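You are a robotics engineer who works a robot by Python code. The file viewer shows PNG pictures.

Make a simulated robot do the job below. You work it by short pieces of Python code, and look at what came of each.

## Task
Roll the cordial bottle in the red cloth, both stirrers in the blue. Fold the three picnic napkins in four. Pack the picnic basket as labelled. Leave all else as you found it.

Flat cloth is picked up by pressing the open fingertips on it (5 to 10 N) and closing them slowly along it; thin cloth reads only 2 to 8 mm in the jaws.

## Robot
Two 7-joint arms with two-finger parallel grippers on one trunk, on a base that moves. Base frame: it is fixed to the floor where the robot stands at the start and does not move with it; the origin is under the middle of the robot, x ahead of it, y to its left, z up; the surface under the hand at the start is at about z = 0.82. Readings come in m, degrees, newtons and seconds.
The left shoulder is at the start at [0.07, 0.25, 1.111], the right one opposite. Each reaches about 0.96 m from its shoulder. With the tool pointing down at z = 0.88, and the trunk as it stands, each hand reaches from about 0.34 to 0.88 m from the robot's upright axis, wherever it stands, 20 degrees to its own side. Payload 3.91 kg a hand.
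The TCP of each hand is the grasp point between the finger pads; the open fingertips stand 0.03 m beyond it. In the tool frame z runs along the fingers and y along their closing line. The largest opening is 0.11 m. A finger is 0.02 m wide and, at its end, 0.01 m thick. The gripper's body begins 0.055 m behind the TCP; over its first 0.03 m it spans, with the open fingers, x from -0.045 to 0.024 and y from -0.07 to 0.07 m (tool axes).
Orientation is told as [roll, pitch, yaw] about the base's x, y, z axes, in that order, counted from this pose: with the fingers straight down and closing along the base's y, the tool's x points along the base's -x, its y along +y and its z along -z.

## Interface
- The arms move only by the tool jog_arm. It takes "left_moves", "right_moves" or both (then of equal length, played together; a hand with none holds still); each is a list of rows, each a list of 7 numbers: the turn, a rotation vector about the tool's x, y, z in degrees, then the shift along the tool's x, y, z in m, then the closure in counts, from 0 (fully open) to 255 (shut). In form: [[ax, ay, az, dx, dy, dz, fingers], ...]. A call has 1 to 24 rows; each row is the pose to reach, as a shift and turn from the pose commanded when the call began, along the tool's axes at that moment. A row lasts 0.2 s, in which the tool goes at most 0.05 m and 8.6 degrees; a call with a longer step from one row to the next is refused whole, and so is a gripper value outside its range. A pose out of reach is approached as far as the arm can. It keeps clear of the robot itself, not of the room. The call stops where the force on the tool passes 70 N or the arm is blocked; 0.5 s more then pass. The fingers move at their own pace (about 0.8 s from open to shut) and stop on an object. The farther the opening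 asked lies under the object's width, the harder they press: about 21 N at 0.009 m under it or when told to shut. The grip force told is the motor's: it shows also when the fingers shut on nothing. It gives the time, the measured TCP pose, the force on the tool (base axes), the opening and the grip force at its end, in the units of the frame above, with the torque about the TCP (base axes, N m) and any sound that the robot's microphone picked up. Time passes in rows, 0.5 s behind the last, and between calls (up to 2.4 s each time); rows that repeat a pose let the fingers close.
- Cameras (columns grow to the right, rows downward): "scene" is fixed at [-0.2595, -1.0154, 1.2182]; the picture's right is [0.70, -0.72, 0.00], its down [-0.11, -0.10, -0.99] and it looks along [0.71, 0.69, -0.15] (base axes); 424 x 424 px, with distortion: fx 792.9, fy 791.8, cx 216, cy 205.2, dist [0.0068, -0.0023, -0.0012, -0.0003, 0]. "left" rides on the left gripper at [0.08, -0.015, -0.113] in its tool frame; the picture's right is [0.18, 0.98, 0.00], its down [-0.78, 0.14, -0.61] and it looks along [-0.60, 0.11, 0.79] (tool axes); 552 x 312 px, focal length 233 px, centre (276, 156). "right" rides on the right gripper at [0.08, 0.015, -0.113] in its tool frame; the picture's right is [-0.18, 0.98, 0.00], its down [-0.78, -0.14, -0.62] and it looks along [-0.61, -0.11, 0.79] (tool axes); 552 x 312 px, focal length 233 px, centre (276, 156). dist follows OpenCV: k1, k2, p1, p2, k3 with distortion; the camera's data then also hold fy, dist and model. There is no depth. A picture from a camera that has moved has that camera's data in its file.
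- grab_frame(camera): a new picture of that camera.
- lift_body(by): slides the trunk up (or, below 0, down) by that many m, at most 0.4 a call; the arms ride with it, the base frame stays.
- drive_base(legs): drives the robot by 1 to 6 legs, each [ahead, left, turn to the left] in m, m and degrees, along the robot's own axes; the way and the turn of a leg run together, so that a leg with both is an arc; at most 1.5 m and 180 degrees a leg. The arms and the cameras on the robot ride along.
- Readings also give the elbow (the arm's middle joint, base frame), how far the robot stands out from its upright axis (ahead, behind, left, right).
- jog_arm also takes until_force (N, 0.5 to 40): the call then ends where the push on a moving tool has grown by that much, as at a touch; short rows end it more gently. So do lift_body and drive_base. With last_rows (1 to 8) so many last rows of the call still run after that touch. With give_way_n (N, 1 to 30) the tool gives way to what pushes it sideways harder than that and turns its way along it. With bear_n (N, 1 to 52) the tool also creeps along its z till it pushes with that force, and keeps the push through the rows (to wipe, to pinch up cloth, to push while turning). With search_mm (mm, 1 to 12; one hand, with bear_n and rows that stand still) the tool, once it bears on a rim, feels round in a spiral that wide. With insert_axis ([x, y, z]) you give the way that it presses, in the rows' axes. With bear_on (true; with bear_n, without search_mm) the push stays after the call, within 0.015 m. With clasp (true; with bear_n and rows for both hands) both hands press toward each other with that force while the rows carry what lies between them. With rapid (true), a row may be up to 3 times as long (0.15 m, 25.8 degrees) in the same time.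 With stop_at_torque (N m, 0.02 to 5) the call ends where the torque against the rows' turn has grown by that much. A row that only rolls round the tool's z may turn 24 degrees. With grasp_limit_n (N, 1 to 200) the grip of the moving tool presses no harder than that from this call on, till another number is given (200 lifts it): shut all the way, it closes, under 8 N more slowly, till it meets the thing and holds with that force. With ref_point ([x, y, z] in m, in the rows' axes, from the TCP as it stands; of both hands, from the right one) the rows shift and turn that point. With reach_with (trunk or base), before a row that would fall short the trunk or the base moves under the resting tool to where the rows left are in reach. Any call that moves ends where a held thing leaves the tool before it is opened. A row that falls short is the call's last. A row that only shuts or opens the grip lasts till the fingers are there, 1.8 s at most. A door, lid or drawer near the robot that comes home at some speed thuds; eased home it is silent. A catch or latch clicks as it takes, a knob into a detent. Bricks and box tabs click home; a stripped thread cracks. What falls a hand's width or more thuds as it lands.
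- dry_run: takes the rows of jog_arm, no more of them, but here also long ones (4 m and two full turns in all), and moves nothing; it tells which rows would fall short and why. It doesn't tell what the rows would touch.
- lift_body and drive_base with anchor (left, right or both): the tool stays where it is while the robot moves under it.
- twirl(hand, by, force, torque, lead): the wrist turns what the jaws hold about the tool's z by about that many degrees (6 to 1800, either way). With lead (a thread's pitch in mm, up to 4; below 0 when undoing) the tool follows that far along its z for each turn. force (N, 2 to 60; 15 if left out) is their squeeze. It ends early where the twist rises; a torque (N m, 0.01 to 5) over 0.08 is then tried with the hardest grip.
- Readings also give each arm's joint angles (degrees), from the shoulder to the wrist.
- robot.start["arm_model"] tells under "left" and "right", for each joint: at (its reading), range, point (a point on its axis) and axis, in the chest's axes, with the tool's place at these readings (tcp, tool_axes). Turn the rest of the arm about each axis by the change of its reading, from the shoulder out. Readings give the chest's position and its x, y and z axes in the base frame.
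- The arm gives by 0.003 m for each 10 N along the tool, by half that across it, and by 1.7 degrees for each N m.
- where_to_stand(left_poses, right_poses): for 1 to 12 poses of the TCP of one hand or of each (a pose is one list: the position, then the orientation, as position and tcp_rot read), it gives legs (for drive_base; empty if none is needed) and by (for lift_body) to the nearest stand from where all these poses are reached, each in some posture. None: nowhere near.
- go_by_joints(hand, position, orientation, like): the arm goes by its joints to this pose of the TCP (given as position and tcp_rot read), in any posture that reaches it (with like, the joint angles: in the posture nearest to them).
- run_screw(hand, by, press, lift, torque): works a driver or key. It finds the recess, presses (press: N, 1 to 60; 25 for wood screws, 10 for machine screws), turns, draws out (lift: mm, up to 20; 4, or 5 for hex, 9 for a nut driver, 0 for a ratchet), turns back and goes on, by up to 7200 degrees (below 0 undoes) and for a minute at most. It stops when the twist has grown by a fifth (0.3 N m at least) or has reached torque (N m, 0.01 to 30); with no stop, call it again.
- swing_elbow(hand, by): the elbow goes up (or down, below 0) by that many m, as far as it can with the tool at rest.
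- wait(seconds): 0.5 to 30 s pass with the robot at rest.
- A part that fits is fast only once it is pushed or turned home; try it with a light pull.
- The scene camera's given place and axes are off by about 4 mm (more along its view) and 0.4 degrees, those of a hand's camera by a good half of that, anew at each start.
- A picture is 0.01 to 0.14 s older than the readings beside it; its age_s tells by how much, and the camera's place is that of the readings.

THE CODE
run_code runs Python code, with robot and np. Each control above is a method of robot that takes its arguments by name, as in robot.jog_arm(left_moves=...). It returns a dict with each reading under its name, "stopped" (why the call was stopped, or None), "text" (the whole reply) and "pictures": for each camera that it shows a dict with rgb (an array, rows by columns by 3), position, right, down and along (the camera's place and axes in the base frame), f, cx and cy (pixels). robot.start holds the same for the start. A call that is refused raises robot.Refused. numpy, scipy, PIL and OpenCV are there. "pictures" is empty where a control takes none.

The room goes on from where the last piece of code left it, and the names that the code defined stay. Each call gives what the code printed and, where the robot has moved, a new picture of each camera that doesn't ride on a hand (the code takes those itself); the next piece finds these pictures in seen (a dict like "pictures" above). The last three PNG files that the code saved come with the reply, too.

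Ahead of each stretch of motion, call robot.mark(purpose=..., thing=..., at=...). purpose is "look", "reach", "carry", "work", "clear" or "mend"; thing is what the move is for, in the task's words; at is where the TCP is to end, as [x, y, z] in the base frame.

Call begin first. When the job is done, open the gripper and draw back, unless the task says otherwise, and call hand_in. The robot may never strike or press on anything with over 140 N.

Request:
begin()

```text
The code runs in /workdir/runs/start0.
clock: 0.0
left_position: [0.5784, -0.0008, 1.1271]
left_tcp_rot: [-0.1, -0.3, 0.0]
left_contact_force: [0.0, 0.0, 0.0]
left_torque: [0.0, 0.0, 0.0]
left_opening: 0.1099
left_finger_force: 0.1
left_joint angles: [112.4, 15.6, -89.9, 84.1, -69.4, 97.8, -110.0]
left_elbow: [0.4311, 0.339, 1.2599]
right_position: [0.411, -0.4998, 1.0969]
right_tcp_rot: [-0.1, 0.0, -0.1]
right_contact_force: [0.0, 0.0, 0.0]
right_torque: [0.0, 0.0, 0.0]
right_opening: 0.1099
right_finger_force: 0.0
right_joint angles: [11.7, 110.2, 2.2, 113.9, 113.7, -94.6, 23.2]
right_elbow: [0.0609, -0.6251, 1.251]
trunk travel left (down, up): [-0.546, 0.394]
robot x, y, heading: [0.0007, 0.0021, -0.1]
stands out: [0.63, 0.29, 0.4, 0.71]
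chest position: [0.0034, -0.002, 1.1107]
chest axes: [[1.0, 0.0001, -0.0032], [0.0, 1.0, 0.0017], [0.0032, -0.0017, 1.0]]
at 0 s; pictures: scene
```

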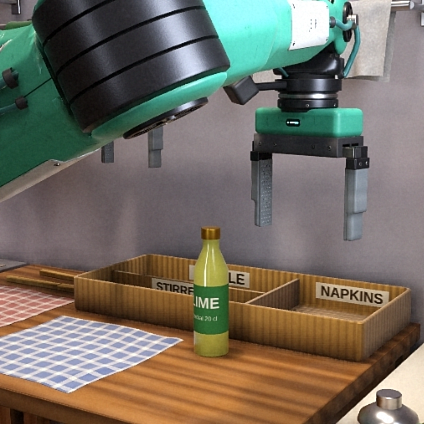

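```python
from PIL import Image
import json
print(robot.start.keys())
for k,v in robot.start.items():
    if k not in ('pictures','text'): print(k, v)
def save(p,name,scale=1):
    im=Image.fromarray(np.asarray(p['rgb']).astype(np.uint8))
    if scale!=1: im=im.resize((int(im.width*scale),int(im.height*scale)),Image.LANCZOS)
    im.save(name)
P={}
for c in ['left','right','scene']:
    r=robot.grab_frame(camera=c)
    p=r['pictures'][c]
    P[c]=p
    print(c,{k:v for k,v in p.items() if k!='rgb'})
    save(p,c+'.png',2.5)
```

```text
dict_keys(['stopped', 'text', 'clock', 'left_position', 'left_tcp_rot', 'left_contact_force', 'left_torque', 'left_opening', 'left_finger_force', 'left_joint angles', 'left_elbow', 'right_position', 'right_tcp_rot', 'right_contact_force', 'right_torque', 'right_opening', 'right_finger_force', 'right_joint angles', 'right_elbow', 'trunk travel left (down, up)', 'robot x, y, heading', 'stands out', 'chest position', 'chest axes', 'pictures', 'arm_model'])
stopped None
clock 0.0
left_position [0.5784, -0.0008, 1.1271]
left_tcp_rot [-0.1, -0.3, 0.0]
left_contact_force [0.0, 0.0, 0.0]
left_torque [0.0, 0.0, 0.0]
left_opening 0.1099
left_finger_force 0.1
left_joint angles [112.4, 15.6, -89.9, 84.1, -69.4, 97.8, -110.0]
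left_elbow [0.4311, 0.339, 1.2599]
right_position [0.411, -0.4998, 1.0969]
right_tcp_rot [-0.1, 0.0, -0.1]
right_contact_force [0.0, 0.0, 0.0]
right_torque [0.0, 0.0, 0.0]
right_opening 0.1099
right_finger_force 0.0
right_joint angles [11.7, 110.2, 2.2, 113.9, 113.7, -94.6, 23.2]
right_elbow [0.0609, -0.6251, 1.251]
trunk travel left (down, up) [-0.546, 0.394]
robot x, y, heading [0.0007, 0.0021, -0.1]
stands out [0.63, 0.29, 0.4, 0.71]
chest position [0.0034, -0.002, 1.1107]
chest axes [[1.0, 0.0001, -0.0032], [0.0, 1.0, 0.0017], [0.0032, -0.0017, 1.0]]
arm_model {'left': {'at': [112.39, 15.63, -89.87, 84.12, -69.38, 97.81, -110.0], 'range': [[-66.0, 170.0], [-23.0, 147.0], [-147.0, 147.0], [2.0, 144.0], [-164.0, 164.0], [-115.0, 115.0], [-172.0, 172.0]], 'point': [[0.0665, 0.1763, 0.0003], [0.0665, 0.2519, 0.0001], [0.1732, 0.2843, 0.0444], [0.4271, 0.3406, 0.1499], [0.4843, 0.2379, 0.1741], [0.5693, 0.0038, 0.2105], [0.5698, 0.0035, 0.1555]], 'axis': [[0.0, -1.0, 0.0017], [-0.3838, 0.0015, 0.9234], [-0.8893, -0.2701, -0.3691], [0.3844, -0.0038, -0.9232], [-0.3377, 0.9301, -0.1444], [0.9395, 0.3424, 0.0083], [-0.0107, 0.0053, 0.9999]], 'slides': [False, False, False, False, False, False, False], 'tcp': [0.5713, 0.0028, 0.0205], 'tool_axes': [[-0.9999, -0.0004, -0.0107], [-0.0003, 1.0, -0.0053], [0.0107, -0.0053, -0.9999]]}, 'right': {'at': [11.74, 110.2, 2.21, 113.85, 113.72, -94.6, 23.2], 'range': [[-66.0, 170.0], [-23.0, 147.0], [-147.0, 147.0], [2.0, 144.0], [-164.0, 164.0], [-115.0, 115.0], [-172.0, 172.0]], 'point': [[0.0665, -0.1725, 0.0008], [0.0665, -0.2481, 0.001], [0.0579, -0.3607, 0.0417], [0.0573, -0.623, 0.1416], [0.1724, -0.5937, 0.1596], [0.4029, -0.4951, 0.1807], [0.4032, -0.4954, 0.1257]], 'axis': [[0.0, -1.0, 0.0017], [-0.9784, -0.0003, -0.2065], [-0.0713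, -0.9379, 0.3394], [-0.2313, 0.3465, 0.9091], [0.9162, 0.3918, 0.0838], [0.3926, -0.9197, 0.008], [0.0064, -0.0059, -1.0]], 'slides': [False, False, False, False, False, False, False], 'tcp': [0.4041, -0.4962, -0.0093], 'tool_axes': [[-1.0, 0.0014, -0.0064], [0.0014, 1.0, -0.0059], [0.0064, -0.0059, -1.0]]}}
left {'position': array([ 0.4984, -0.0167,  1.2394]), 'right': array([-0.1778,  0.9841, -0.0027]), 'down': array([0.7729, 0.1412, 0.6187]), 'along': array([ 0.6092,  0.1079, -0.7856]), 'f': 232.7, 'cx': 276.0, 'cy': 156.0, 'age_s': 0.037}
right {'position': array([ 0.3311, -0.4842,  1.2092]), 'right': array([ 0.1803,  0.9835, -0.0023]), 'down': array([ 0.775 , -0.1406,  0.6161]), 'along': array([ 0.6056, -0.113 , -0.7876]), 'f': 232.7, 'cx': 276.0, 'cy': 156.0, 'age_s': 0.029}
scene {'position': array([-0.2595, -1.0154,  1.2182]), 'right': array([ 0.6964, -0.7177,  0.    ]), 'down': array([-0.108 , -0.1048, -0.9886]), 'along': array([ 0.7095,  0.6884, -0.1505]), 'f': 792.9, 'cx': 216.0, 'cy': 205.2, 'fy': 791.8, 'dist': array([ 0.0068, -0.0023, -0.0012, -0.0003,  0.    ]), 'model': 'radial', 'age_s': 0.087}
at 0 s; pictures: left.png, right.png, scene.png
```

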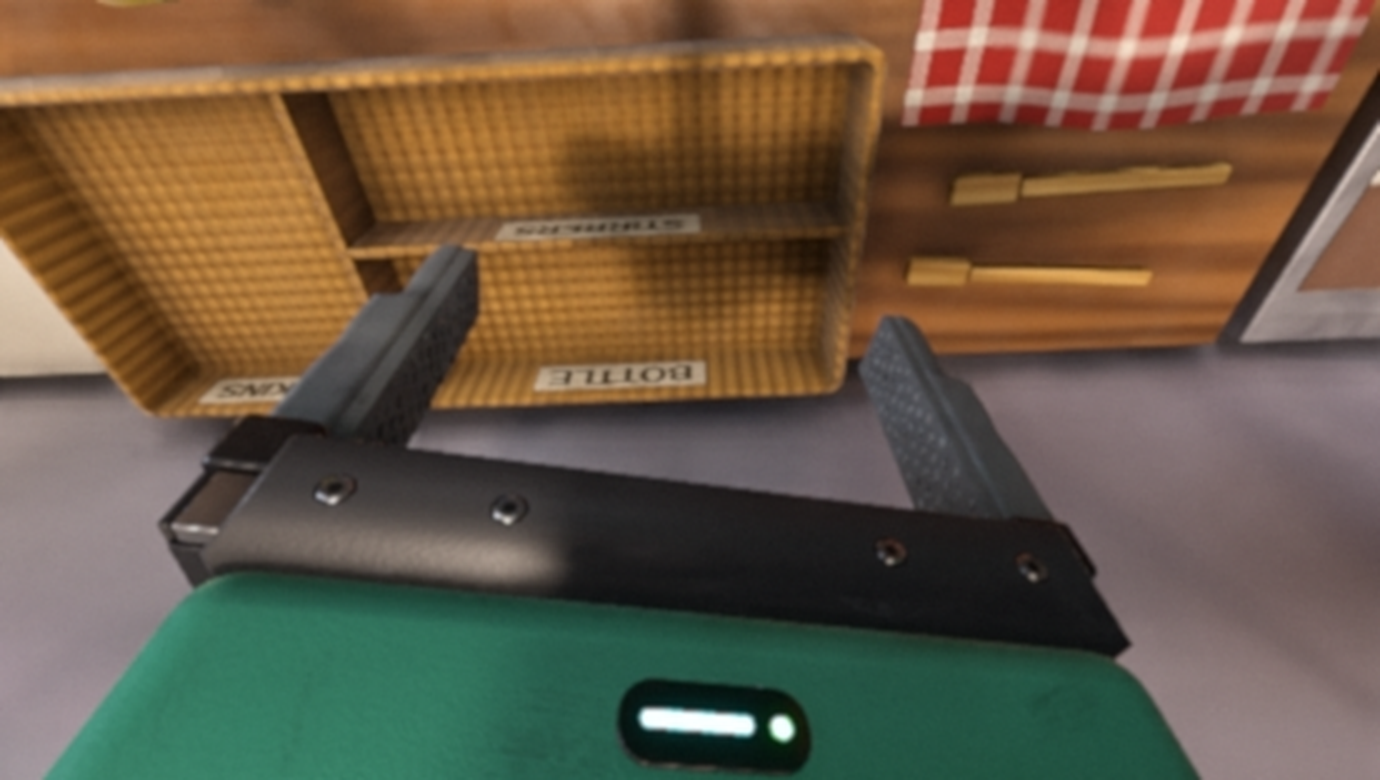

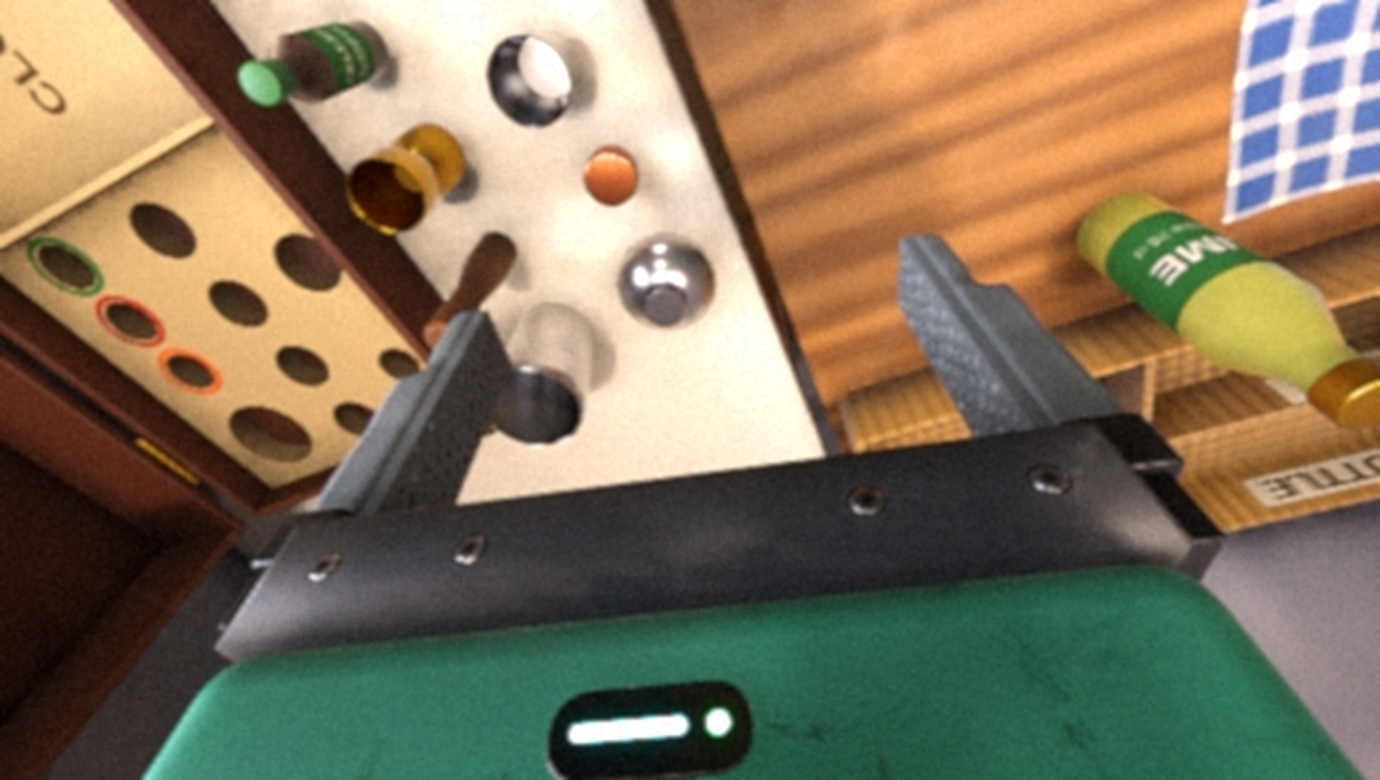

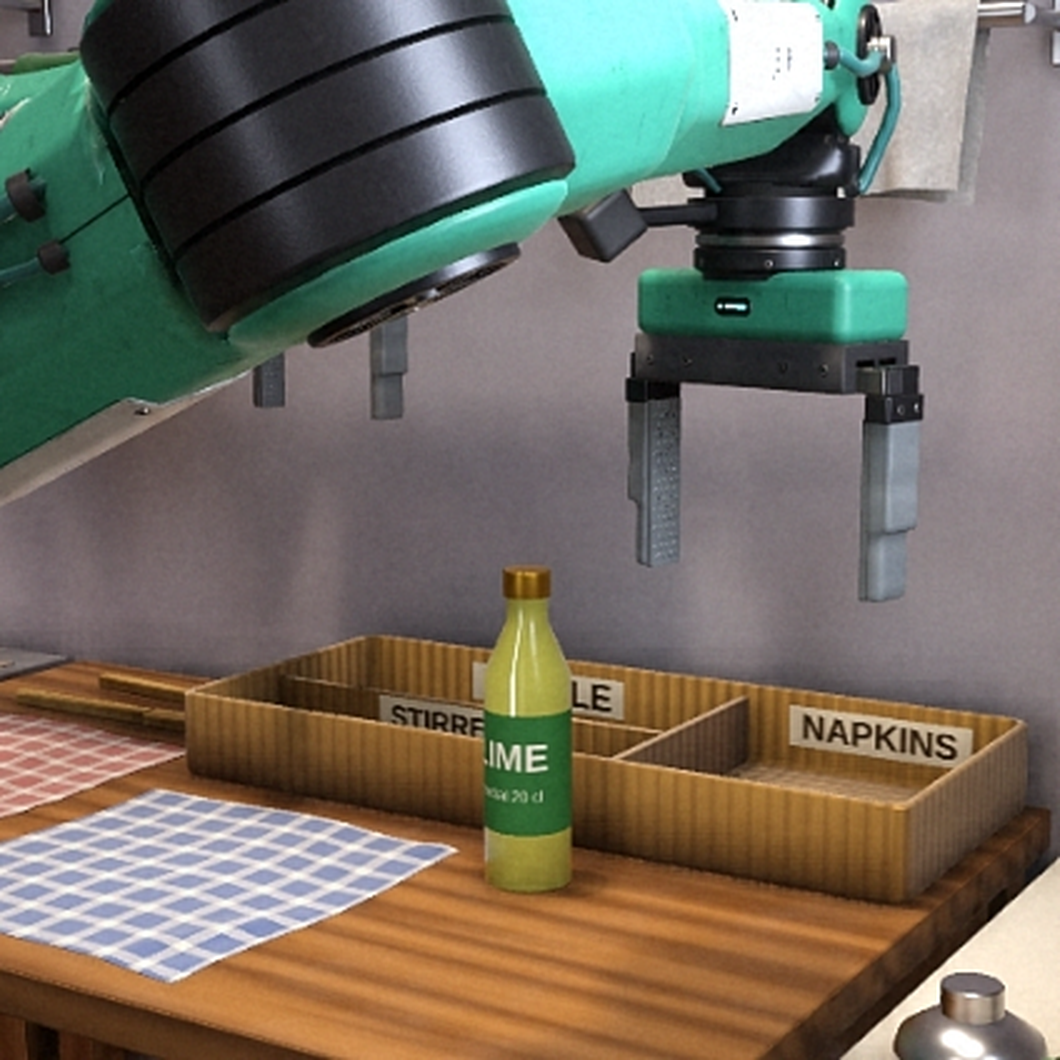

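```python
import cv2
from scipy.spatial.transform import Rotation as Rot
from PIL import ImageDraw
def proj(p,X):
    X=np.asarray(X,float); d=X-np.asarray(p['position'])
    x=d@np.asarray(p['right']); y=d@np.asarray(p['down']); z=d@np.asarray(p['along'])
    zz=np.where(z>1e-3,z,np.nan)
    x=x/zz; y=y/zz
    if 'dist' in p:
        k1,k2,p1,p2,k3=p['dist']; r2=x*x+y*y; g=1+k1*r2+k2*r2*r2+k3*r2**3
        x,y=x*g+2*p1*x*y+p2*(r2+2*x*x), y*g+p1*(r2+2*y*y)+2*p2*x*y
    return np.stack([p['cx']+p['f']*x,p['cy']+p.get('fy',p['f'])*y],-1)
def ray(p,u,v):
    x=(u-p['cx'])/p['f']; y=(v-p['cy'])/p.get('fy',p['f'])
    d=x*np.asarray(p['right'])+y*np.asarray(p['down'])+np.asarray(p['along'])
    return np.asarray(p['position']),d/np.linalg.norm(d)
def onz(p,u,v,z):
    o,d=ray(p,u,v); return o+d*(z-o[2])/d[2]
def tri(*obs):
    A=np.zeros((3,3));b=np.zeros(3);rs=[]
    for p,u,v in obs:
        o,d=ray(p,u,v); M=np.eye(3)-np.outer(d,d); A+=M;b+=M@o; rs.append((o,M))
    X=np.linalg.solve(A,b); return X,[float(np.linalg.norm(M@(X-o))) for o,M in rs]
def ortho(p,z,xr,yr,ppm=1000,name=None,grid=0.05):
    # picture: up = +x, left = +y
    xs=np.arange(xr[1],xr[0],-1/ppm); ys=np.arange(yr[1],yr[0],-1/ppm)
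    Y,X=np.meshgrid(ys,xs); W=np.stack([X,Y,np.full_like(X,z)],-1)
    uv=np.nan_to_num(proj(p,W),nan=-10).astype(np.float32)
    im=cv2.remap(np.asarray(p['rgb']).astype(np.uint8),uv[...,0],uv[...,1],cv2.INTER_CUBIC)
    if name:
        I=Image.fromarray(im); D=ImageDraw.Draw(I,'RGBA')
        for x in np.arange(np.ceil(xr[0]/grid)*grid,xr[1],grid):
            v=(xr[1]-x)*ppm; D.line([0,v,I.width,v],fill=(0,255,255,70)); D.text((2,v),'%.2f'%x,fill=(255,255,0,255))
        for y in np.arange(np.ceil(yr[0]/grid)*grid,yr[1],grid):
            u=(yr[1]-y)*ppm; D.line([u,0,u,I.height],fill=(0,255,255,70)); D.text((u+1,2),'%.2f'%y,fill=(255,255,0,255))
        I.save(name)
    return im
P0=dict(P)
ortho(P['left'],0.82,(0.2,0.95),(-0.7,0.7),1000,'a.png')
ortho(P['right'],0.82,(0.1,0.9),(-1.1,0.2),1000,'b.png')
ortho(P['scene'],0.82,(0.1,0.95),(-0.7,0.7),1000,'c.png')
```

```text
at 0 s; pictures: a.png, b.png, c.png
```

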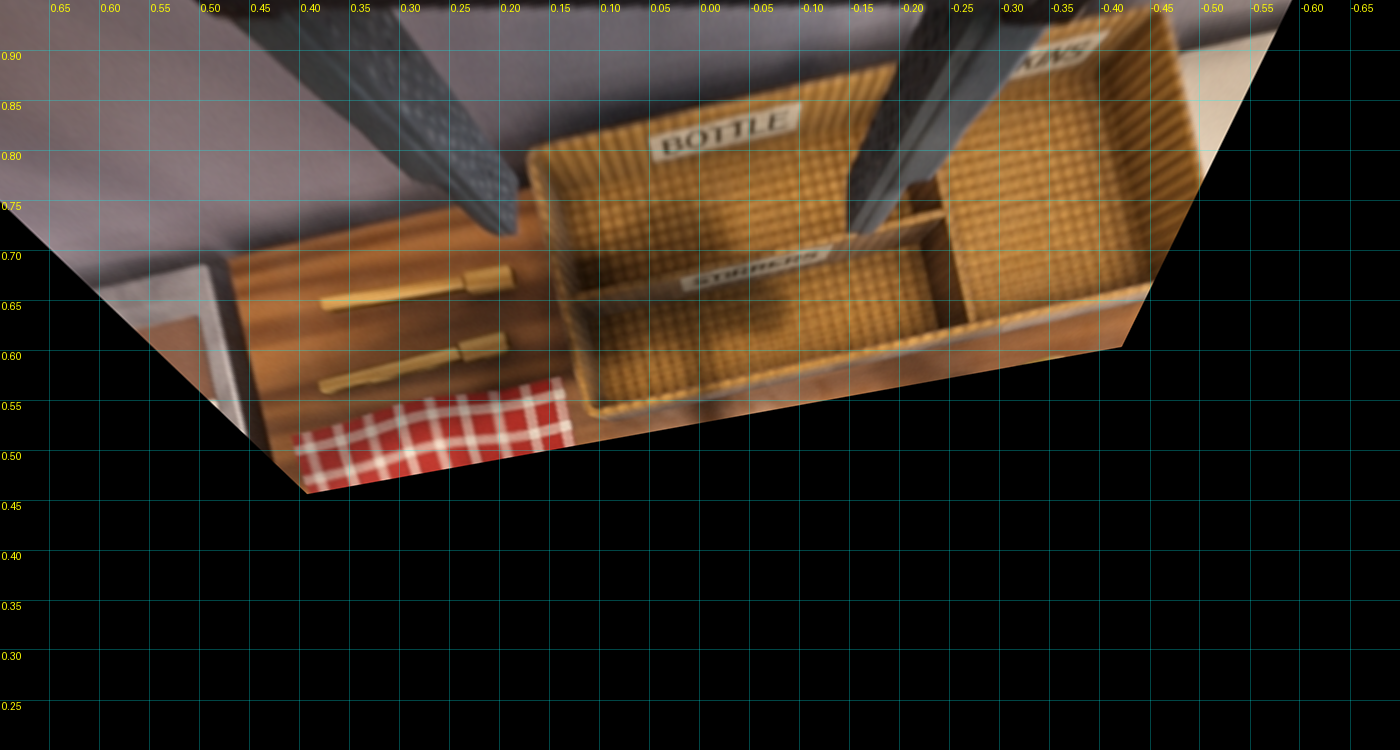

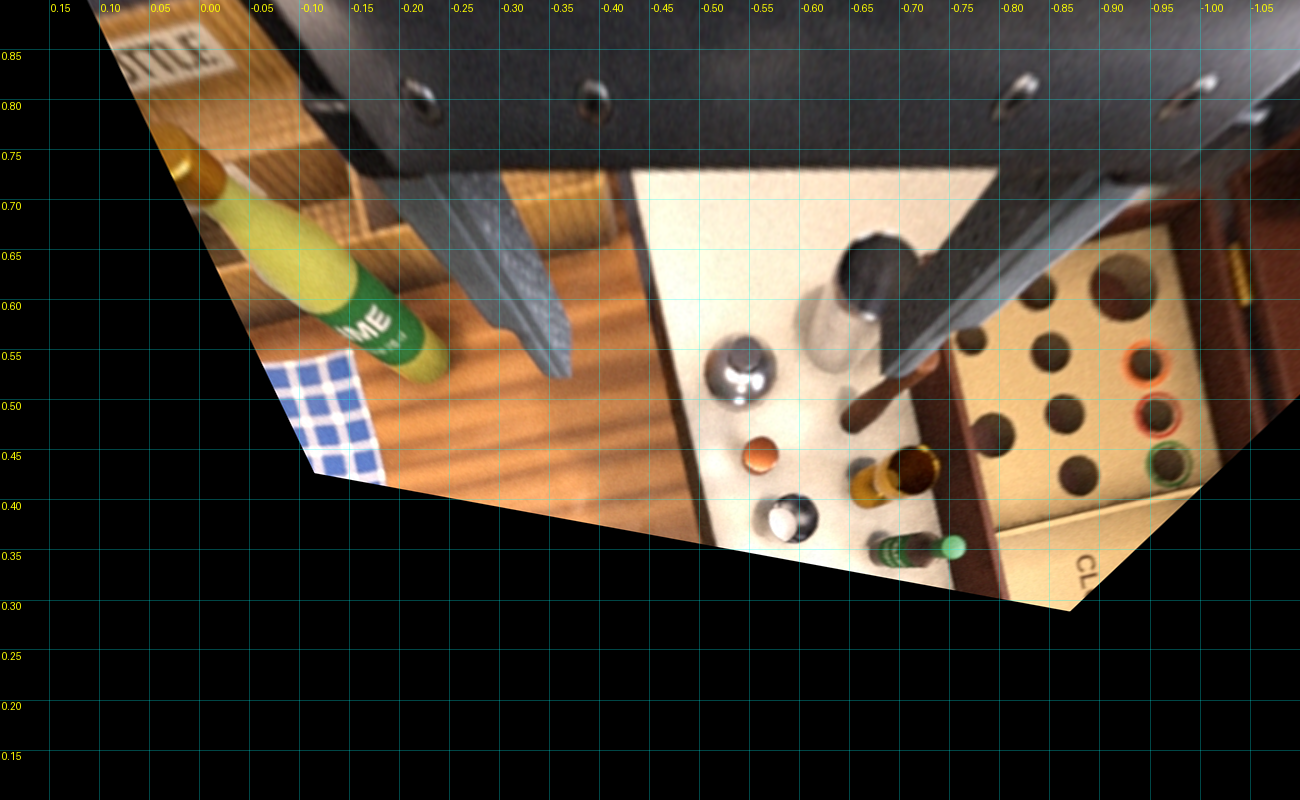

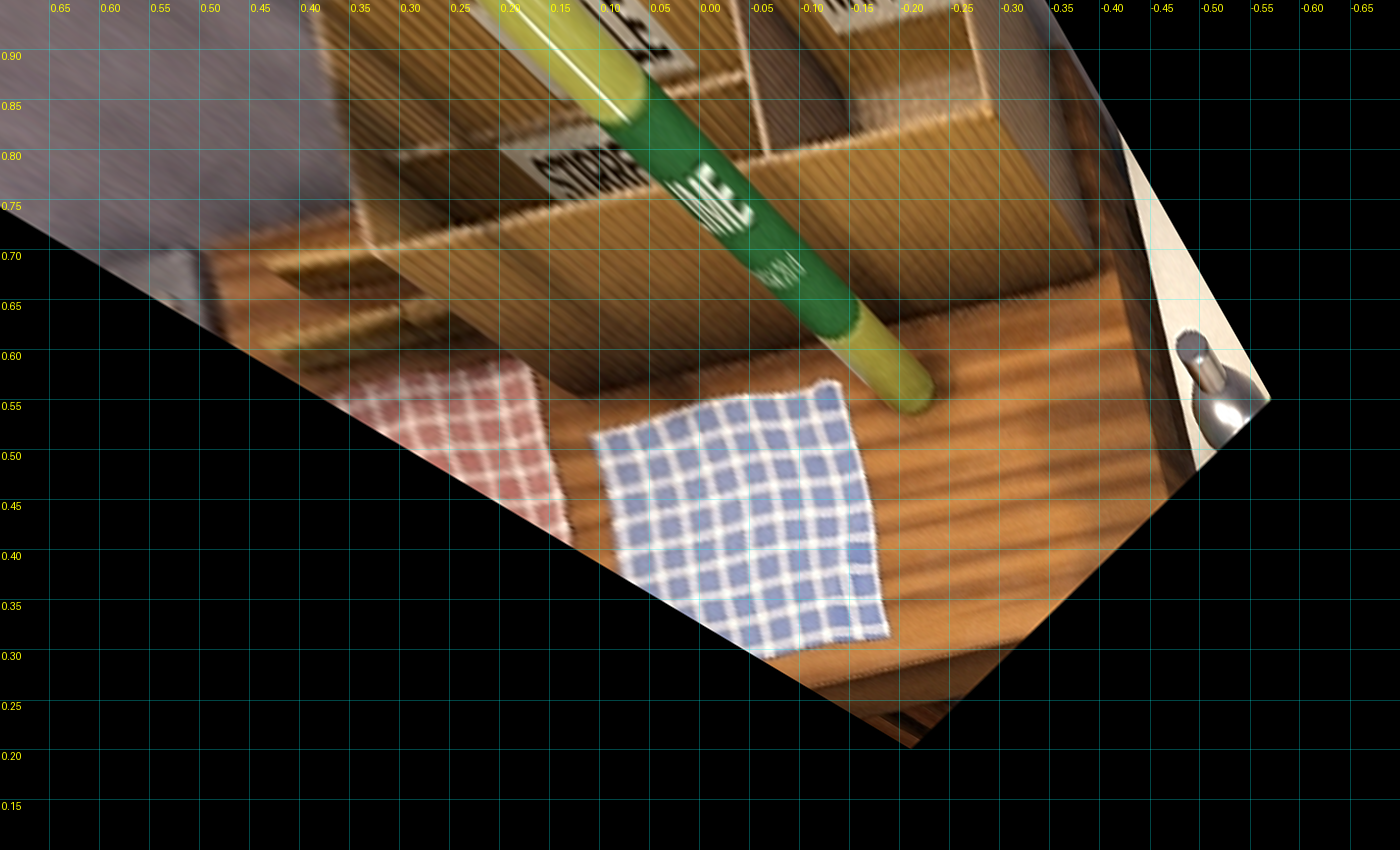

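```python
from scipy.spatial.transform import Slerp
R0=np.diag([-1.,1,-1])
def RR(r,p,y): return Rot.from_euler('xyz',[r,p,y],degrees=True).as_matrix()@R0
def rpy(R): return Rot.from_matrix(R@R0.T).as_euler('xyz',degrees=True)
S={k:v for k,v in robot.start.items()}
G={'left':0,'right':0}
def upd(r):
    for k,v in r.items():
        if k not in('pictures',): S[k]=v
    return r
def pose(h): return np.array(S[h+'_position'],float),RR(*S[h+'_tcp_rot'])
def cnt(w): return float(np.clip(255*(1-w/0.11),0,255))
def brief(r=None):
    r=r or S
    print('t',r.get('clock'),'stopped:',r.get('stopped'))
    for h in('left','right'):
        print(' ',h,r[h+'_position'],r[h+'_tcp_rot'],'F',r[h+'_contact_force'],'T',r[h+'_torque'],'open',r[h+'_opening'],'ff',r[h+'_finger_force'],'j',r[h+'_joint angles'],'elb',r[h+'_elbow'])
def torows(h,poses,ref=None):
    p0,Ra=ref if ref is not None else pose(h)
    out=[]
    for p,R,g in poses:
        out.append([float(a) for a in list(Rot.from_matrix(Ra.T@R).as_rotvec(degrees=True))+list(Ra.T@(np.asarray(p)-p0))]+[float(g)])
    return out
def plan(h,wps,v=0.04,w=7.0,n=None,ease=True,start=None,smooth=0):
    # wps: list of (pos,R or None,grip or None); returns evenly timed poses
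    p0,Ra=start[:2] if start is not None else pose(h); g0=start[2] if start is not None else G[h]
    ps=[np.array(p0,float)];Rs=[Ra];gs=[g0]
    for p,R,g in wps:
        ps.append(ps[-1] if p is None else np.array(p,float));Rs.append(Rs[-1] if R is None else R);gs.append(gs[-1] if g is None else g)
    ts=[0]
    for i in range(1,len(ps)):
        a=np.degrees(Rot.from_matrix(Rs[i-1].T@Rs[i]).magnitude())
        ts.append(ts[-1]+max(np.linalg.norm(ps[i]-ps[i-1])/v,a/w,1e-3))
    ts=np.array(ts);T=ts[-1]
    sl=Slerp(ts,Rot.from_matrix(np.array(Rs)))
    if n is None: n=int(np.ceil(T+(1.5 if ease and T>1.5 else 0)))
    wt=np.ones(n)
    if ease and n>=4: wt[0]=0.55;wt[-1]=0.3;wt[-2]=0.7
    s=np.minimum(np.cumsum(wt)/wt.sum()*T,T)
    ps=np.array(ps)
    out=[(np.array([np.interp(t,ts,ps[:,k]) for k in range(3)]),sl(t).as_matrix(),float(np.interp(t,ts,gs))) for t in s]
    for _ in range(smooth):
        q=[ps[0]]+[o[0] for o in out]
        out=[((0.25*q[i]+0.5*q[i+1]+0.25*q[i+2]) if i<n-1 else o[0],o[1],o[2]) for i,o in enumerate(out)]
    return out
LOG=[]
def run(L=None,R=None,refs=None,quiet=False,**kw):
    n=max(len(L or []),len(R or []))
    if L and len(L)<n: L=L+[L[-1]]*(n-len(L))
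    if R and len(R)<n: R=R+[R[-1]]*(n-len(R))
    k=int(np.ceil(n/24)); m=int(np.ceil(n/k)); ref=dict(refs or {})
    for i in range(0,n,m):
        a={}
        for h,Q in(('left',L),('right',R)):
            if Q: a[h+'_moves']=torows(h,Q[i:i+m],ref.get(h))
        r=upd(robot.jog_arm(**a,**kw)); LOG.append(r['text'])
        for h,Q in(('left',L),('right',R)):
            if Q: G[h]=Q[i:i+m][-1][2]; ref[h]=Q[i:i+m][-1][:2]
        if r['stopped']: break
    if not quiet: brief(r)
    return r
def dry(L=None,R=None):
    a={}
    for h,Q in(('left',L),('right',R)):
        if Q:
            if len(Q)>24: Q=[Q[int(round(i))] for i in np.linspace(0,len(Q)-1,24)]
            a[h+'_moves']=torows(h,Q)
    r=robot.dry_run(**a); print(r['text'] if isinstance(r,dict) else r); return r
def shot(c,name=None,scale=2.5,flip=True):
    p=robot.grab_frame(camera=c)['pictures'][c]; P[c]=p
    im=Image.fromarray(np.asarray(p['rgb']).astype(np.uint8)); im=im.resize((int(im.width*scale),int(im.height*scale)),Image.LANCZOS)
    im.save(name or c+'.png'); return p
L=plan('left',[((0.36,0.32,1.30),RR(0,14,5),0)])
dry(L)
```

```text
every row is in reach
at 0 s; pictures: scene
```

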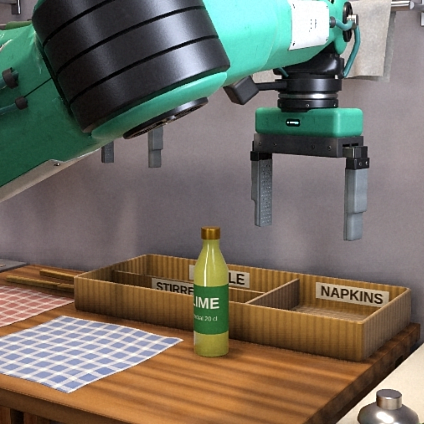

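```python
robot.mark(purpose='look',thing='picnic napkins and red cloth',at=[0.36,0.32,1.30])
run(L)
p=shot('left'); PL1=p
ortho(p,0.825,(0.0,0.95),(-0.4,1.2),900,'a.png')
```

```text
t 3.7 stopped: None
  left [0.3592, 0.3203, 1.301] [0.0, 13.9, 4.7] F [-0.2, 0.1, -0.1] T [-0.01, -0.06, 0.01] open 0.1099 ff 0.1 j [169.4, 50.7, -132.0, 103.9, -31.1, 115.4, -129.3] elb [0.1321, 0.55, 1.369]
  right [0.4111, -0.4993, 1.097] [-0.1, 0.1, -0.1] F [0.0, 0.1, -0.1] T [0.0, 0.0, 0.0] open 0.1099 ff 0.0 j [11.2, 110.2, 2.4, 113.6, 113.8, -94.5, 23.0] elb [0.063, -0.625, 1.2511]
at 4 s; pictures: scene, left.png, a.png
```

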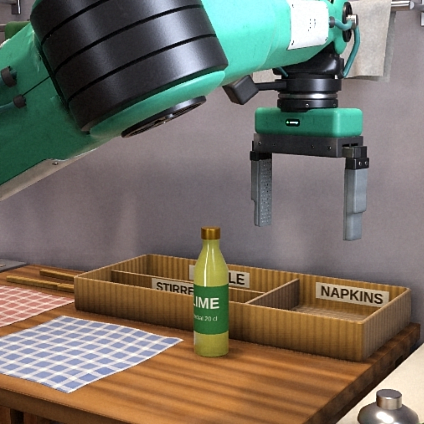

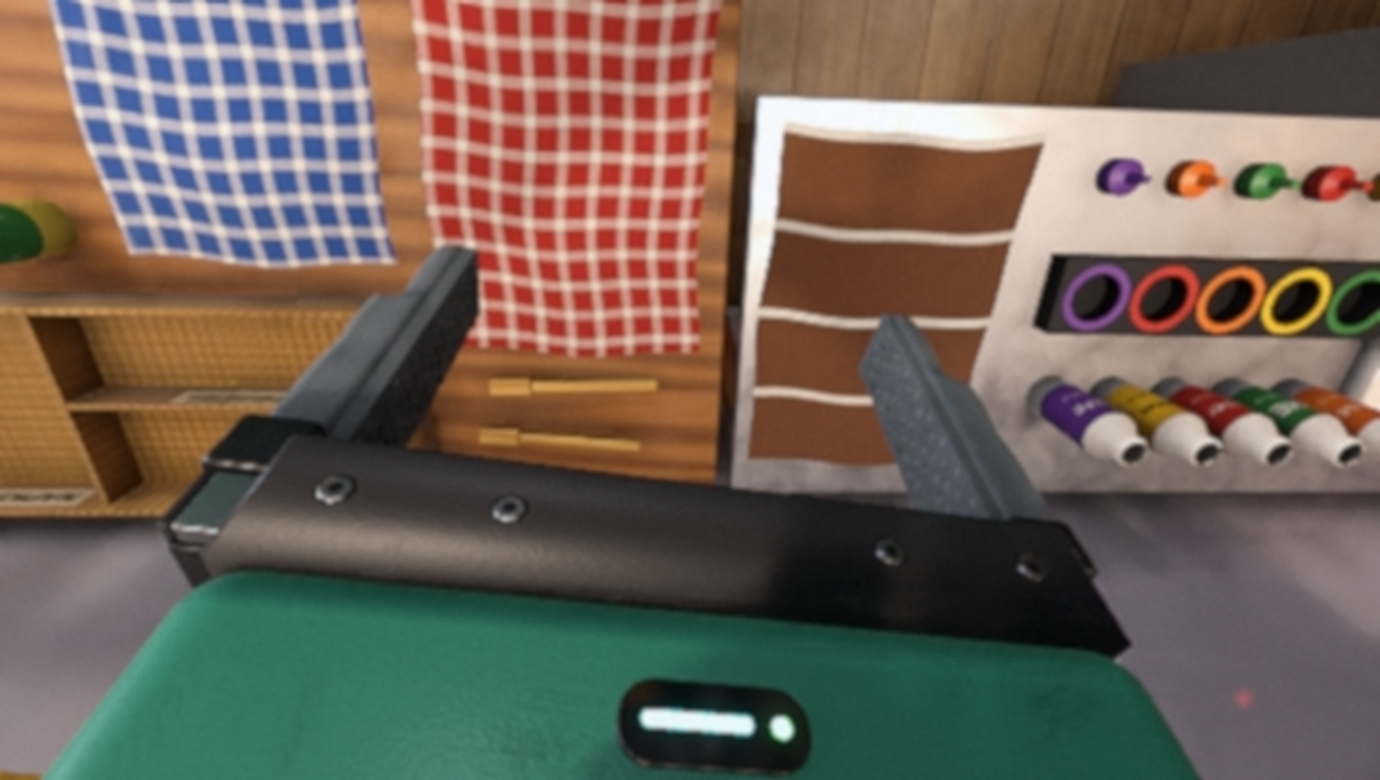

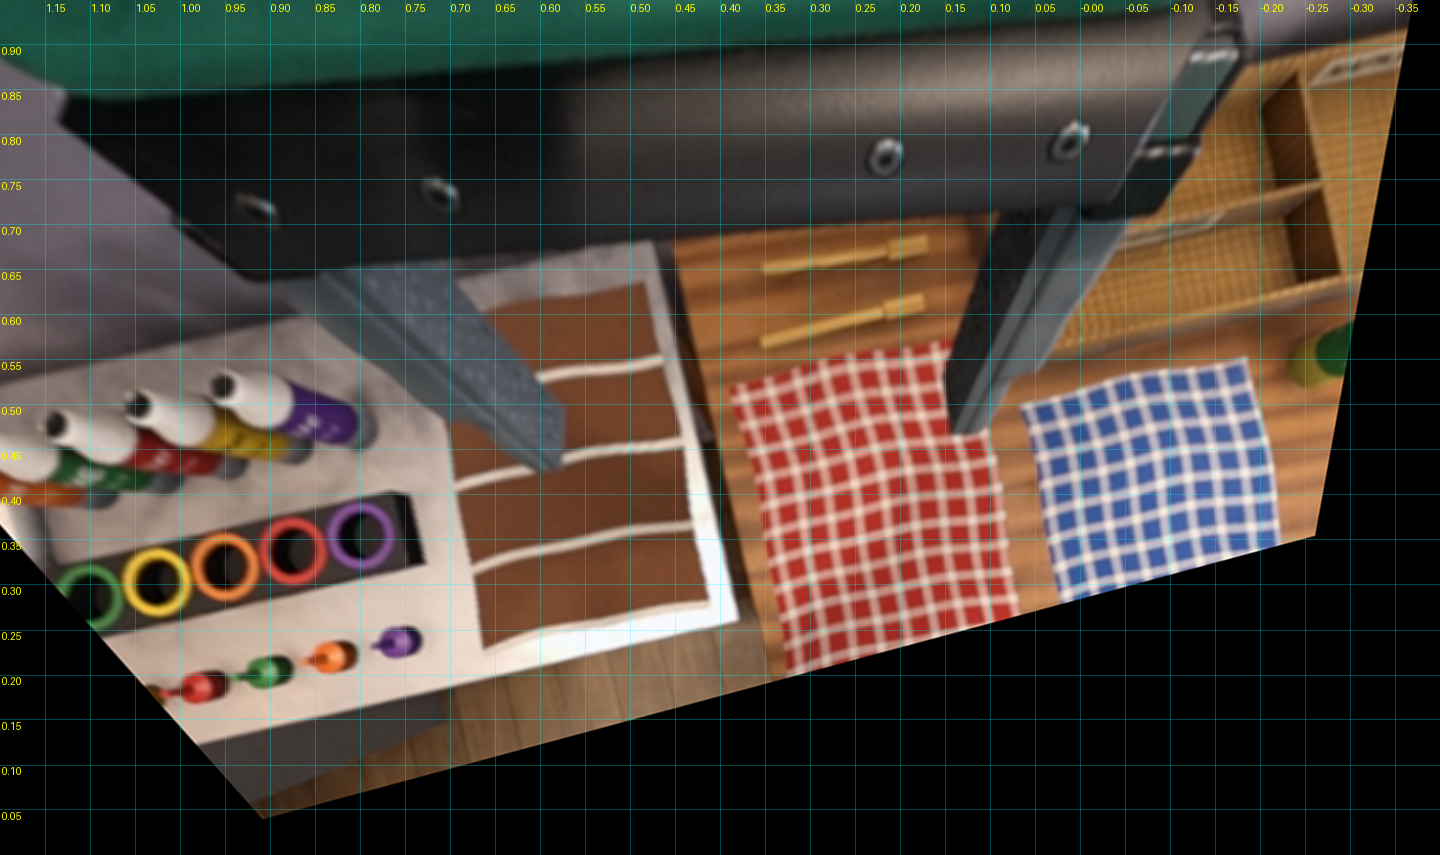

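```python
print({k:v for k,v in PL1.items() if k!='rgb'})
s=2.5
def o(p,u,v): return (p,(u+.5)/s-.5,(v+.5)/s-.5)
print('blue far right',tri(o(P0['scene'],457,849),o(P0['right'],1226,221),o(PL1,128,253)))
print('blue far right sc/r',tri(o(P0['scene'],457,849),o(P0['right'],1226,221)))
print('blue far right l/r',tri(o(PL1,128,253),o(P0['right'],1226,221)))
print('blue far left',tri(o(P0['scene'],157,789),o(PL1,396,262)))
print('red far left',tri(o(P0['left'],1320,108),o(PL1,699,350)))
print('stirrer head',tri(o(P0['left'],906,271),o(PL1,479,436)))
print('stirrer tail',tri(o(P0['left'],1151,277),o(PL1,641,446)))
print('basket T',tri(o(P0['left'],349,251),o(PL1,68,406),o(P0['scene'],690,735)))
```

```text
{'position': array([0.3103, 0.3003, 1.4293]), 'right': array([-0.2527,  0.9665,  0.0434]), 'down': array([0.8864, 0.2133, 0.4109]), 'along': array([ 0.3878,  0.1423, -0.9107]), 'f': 232.7, 'cx': 276.0, 'cy': 156.0, 'age_s': 0.026}
blue far right (array([ 0.54181768, -0.16871737,  0.83856565]), [0.004803801547975341, 0.0035821550736512336, 0.006378210810651201])
blue far right sc/r (array([ 0.54409083, -0.16181894,  0.83206465]), [0.0017174417273609706, 0.0017174417273608663])
blue far right l/r (array([ 0.54167095, -0.1685811 ,  0.84318279]), [0.004104588285319266, 0.0041045882853192285])
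blue far left (array([0.49323921, 0.0725449 , 0.83361287]), [0.0032766544603715546, 0.0032766544603715876])
red far left (array([0.51327735, 0.38916342, 0.83865296]), [0.0003245325808678809, 0.00032453258086771655])
stirrer head (array([0.66545665, 0.17444001, 0.84681912]), [0.001885791680383538, 0.0018857916803834934])
stirrer tail (array([0.6359655 , 0.35292486, 0.84922612]), [0.0012599260421273725, 0.0012599260421276202])
basket T (array([ 0.70427887, -0.21277951,  0.88096969]), [0.0029802921367815764, 0.0007668809887508998, 0.0022427132967605436])
at 4 s; pictures: none, as the robot has not moved
```

```python
p=shot('scene',scale=3.3)
for u,v in[(370,78),(385,5),(15,12),(10,25)]:
    o_,d=ray(p,u,v); n=np.array([np.cos(np.radians(12)),np.sin(np.radians(12)),0]); q=np.array([0.70,0.45,0])
    print((u,v),o_+d*((q-o_)@n)/(d@n))
```

```text
(370, 78) [ 0.85587367 -0.28332798  1.22895808]
(385, 5) [ 0.86038025 -0.30452974  1.34402191]
(15, 12) [0.68865871 0.50335657 1.37198885]
(10, 25) [0.68522482 0.51951176 1.34541848]
at 4 s; pictures: scene.png
```

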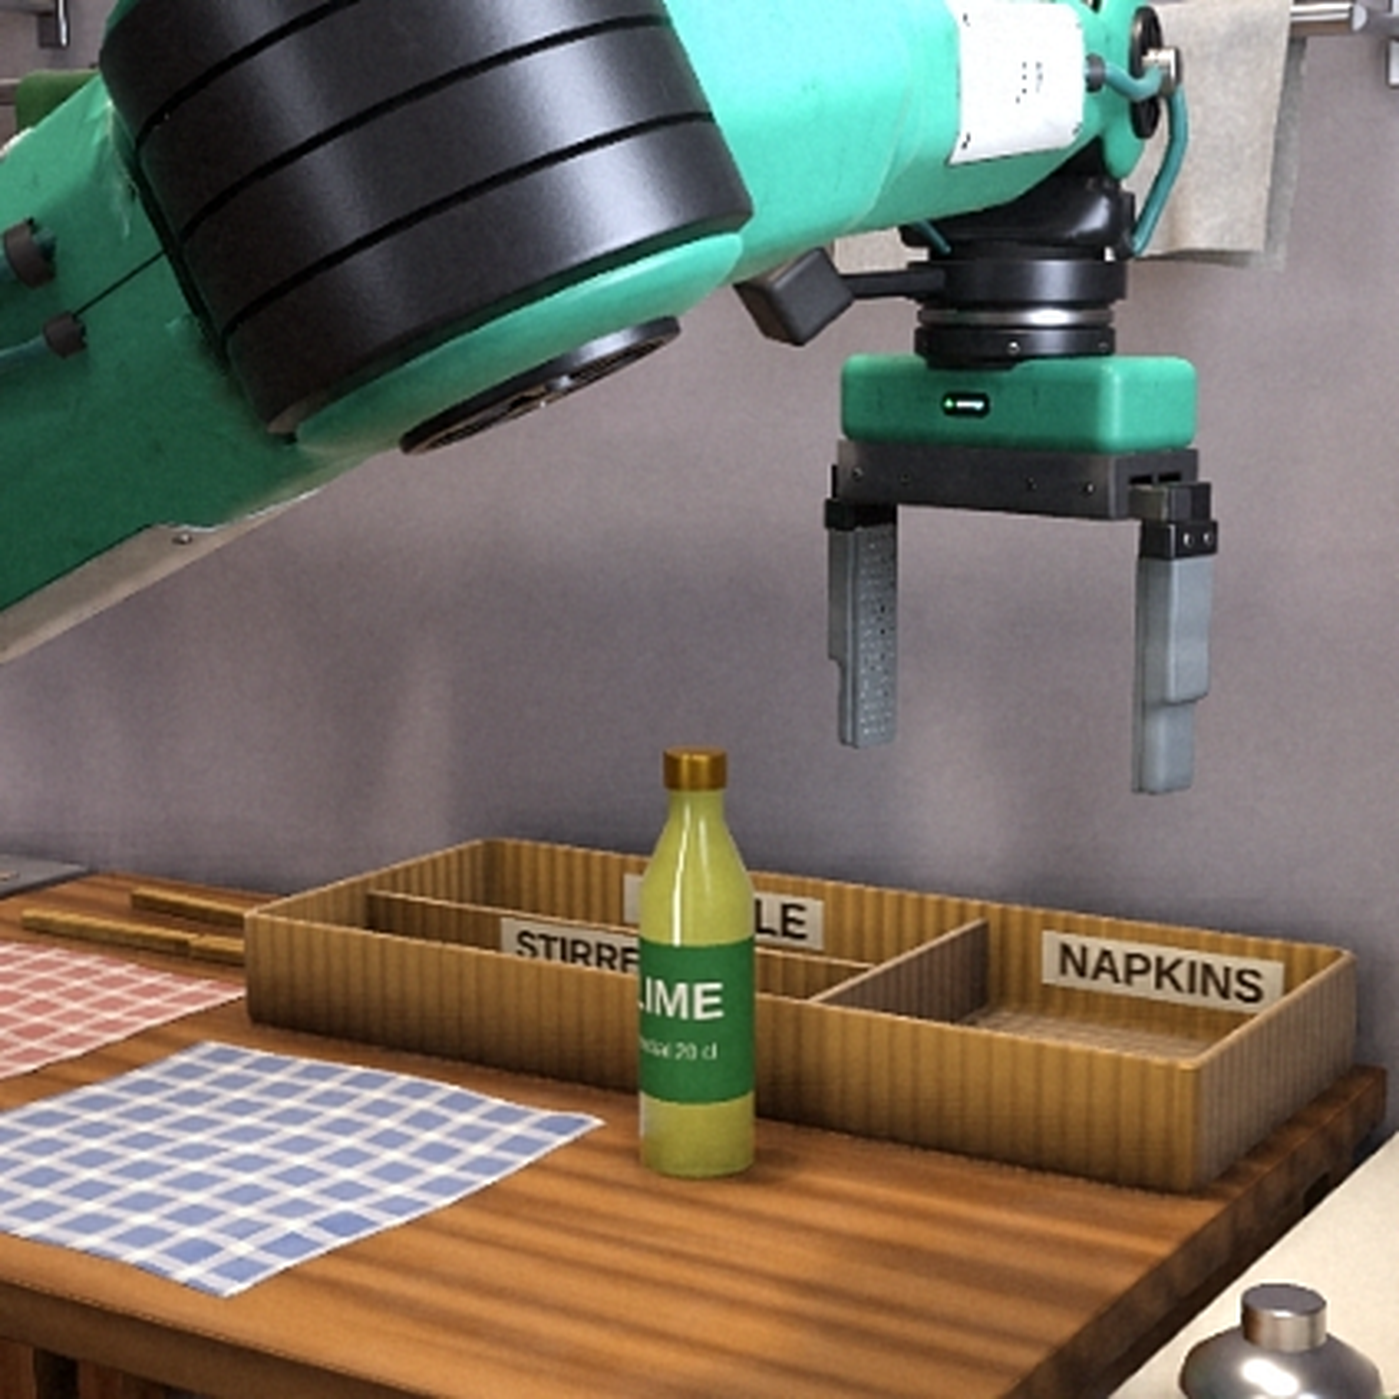

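```python
TH=12.7; c_,s_=np.cos(np.radians(TH)),np.sin(np.radians(TH))
RT=np.array([[c_,-s_,0],[s_,c_,0],[0,0,1]])
def W(u,w,z): return RT@np.array([u,w,z],float)
def U(X): return RT.T@np.asarray(X,float)
def Rx(a): return Rot.from_euler('x',a,degrees=True).as_matrix()
def Ry(a): return Rot.from_euler('y',a,degrees=True).as_matrix()
def Rz(a): return Rot.from_euler('z',a,degrees=True).as_matrix()
def TR(yaw=0,pitch=0,roll=0): # table frame: yaw first, then tilt about w (pitch) and u (roll)
    return RT@Rx(roll)@Ry(pitch)@Rz(yaw)@R0
def tcam(p):
    q=dict(p)
    for k in('position','right','down','along'): q[k]=RT.T@np.asarray(p[k])
    return q
def top(p,z,ur,wr,ppm=1500,name='a.png',grid=0.05): return ortho(tcam(p),z,ur,wr,ppm,name,grid)
ZT=0.835
np.set_printoptions(precision=4,suppress=True)
sc=P['scene']; s=3.3
def o(p,u,v,s=2.5): return (p,(u+.5)/s-.5,(v+.5)/s-.5)
print('cap top',[U(tri(o(sc,696,752,3.3),o(P0['right'],1385,388))[0])])
for nm,(u,v) in dict(bfront=(696,1176),bl=(641,1162),br=(752,1162),basketFR=(1195,1191),basketFL=(248,1021),blueNR=(227,1296),blueFR=(603,1123),blueFL=(207,1043),tabBR=(1383,1068),tabF=(500,1378),tabF2=(0,1275)).items():
    print(nm,U(onz(*o(sc,u,v,3.3),ZT)))
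print('rim FR',U(tri(o(sc,1195,1062,3.3),o(P0['right'],852,447))[0]))
print('rim FL',U(tri(o(sc,248,913,3.3),o(P0['left'],878,48))[0]))
print('rim BL',U(tri(o(sc,485,839,3.3),o(P0['left'],836,392))[0]))
print('rim BR',U(tri(o(sc,1350,953,3.3),o(P0['left'],152,415))[0]))
top(PL1,0.838,(0.15,0.8),(-0.45,0.4),1500,'a.png')
top(P0['left'],0.845,(0.45,0.85),(-0.6,0.35),1500,'b.png')
top(P0['right'],0.838,(0.2,0.7),(-0.75,-0.1),1500,'c.png')
```

```text
cap top [array([ 0.4645, -0.3445,  1.0185])]
bfront [ 0.4459 -0.3607  0.835 ]
bl [ 0.4488 -0.3305  0.835 ]
br [ 0.4742 -0.3721  0.835 ]
basketFR [ 0.5406 -0.5516  0.835 ]
basketFL [ 0.5273 -0.0345  0.835 ]
blueNR [ 0.2378 -0.2794  0.835 ]
blueFR [ 0.4848 -0.2862  0.835 ]
blueFL [ 0.486  -0.0436  0.835 ]
tabBR [ 0.7554 -0.566   0.835 ]
tabF [ 0.231  -0.4127  0.835 ]
tabF2 [ 0.2079 -0.1896  0.835 ]
rim FR [ 0.5385 -0.552   0.893 ]
rim FL [ 0.5336 -0.0313  0.8912]
rim BL [ 0.7586 -0.0244  0.8902]
rim BR [ 0.7539 -0.5508  0.8961]
at 4 s; pictures: a.png, b.png, c.png
```

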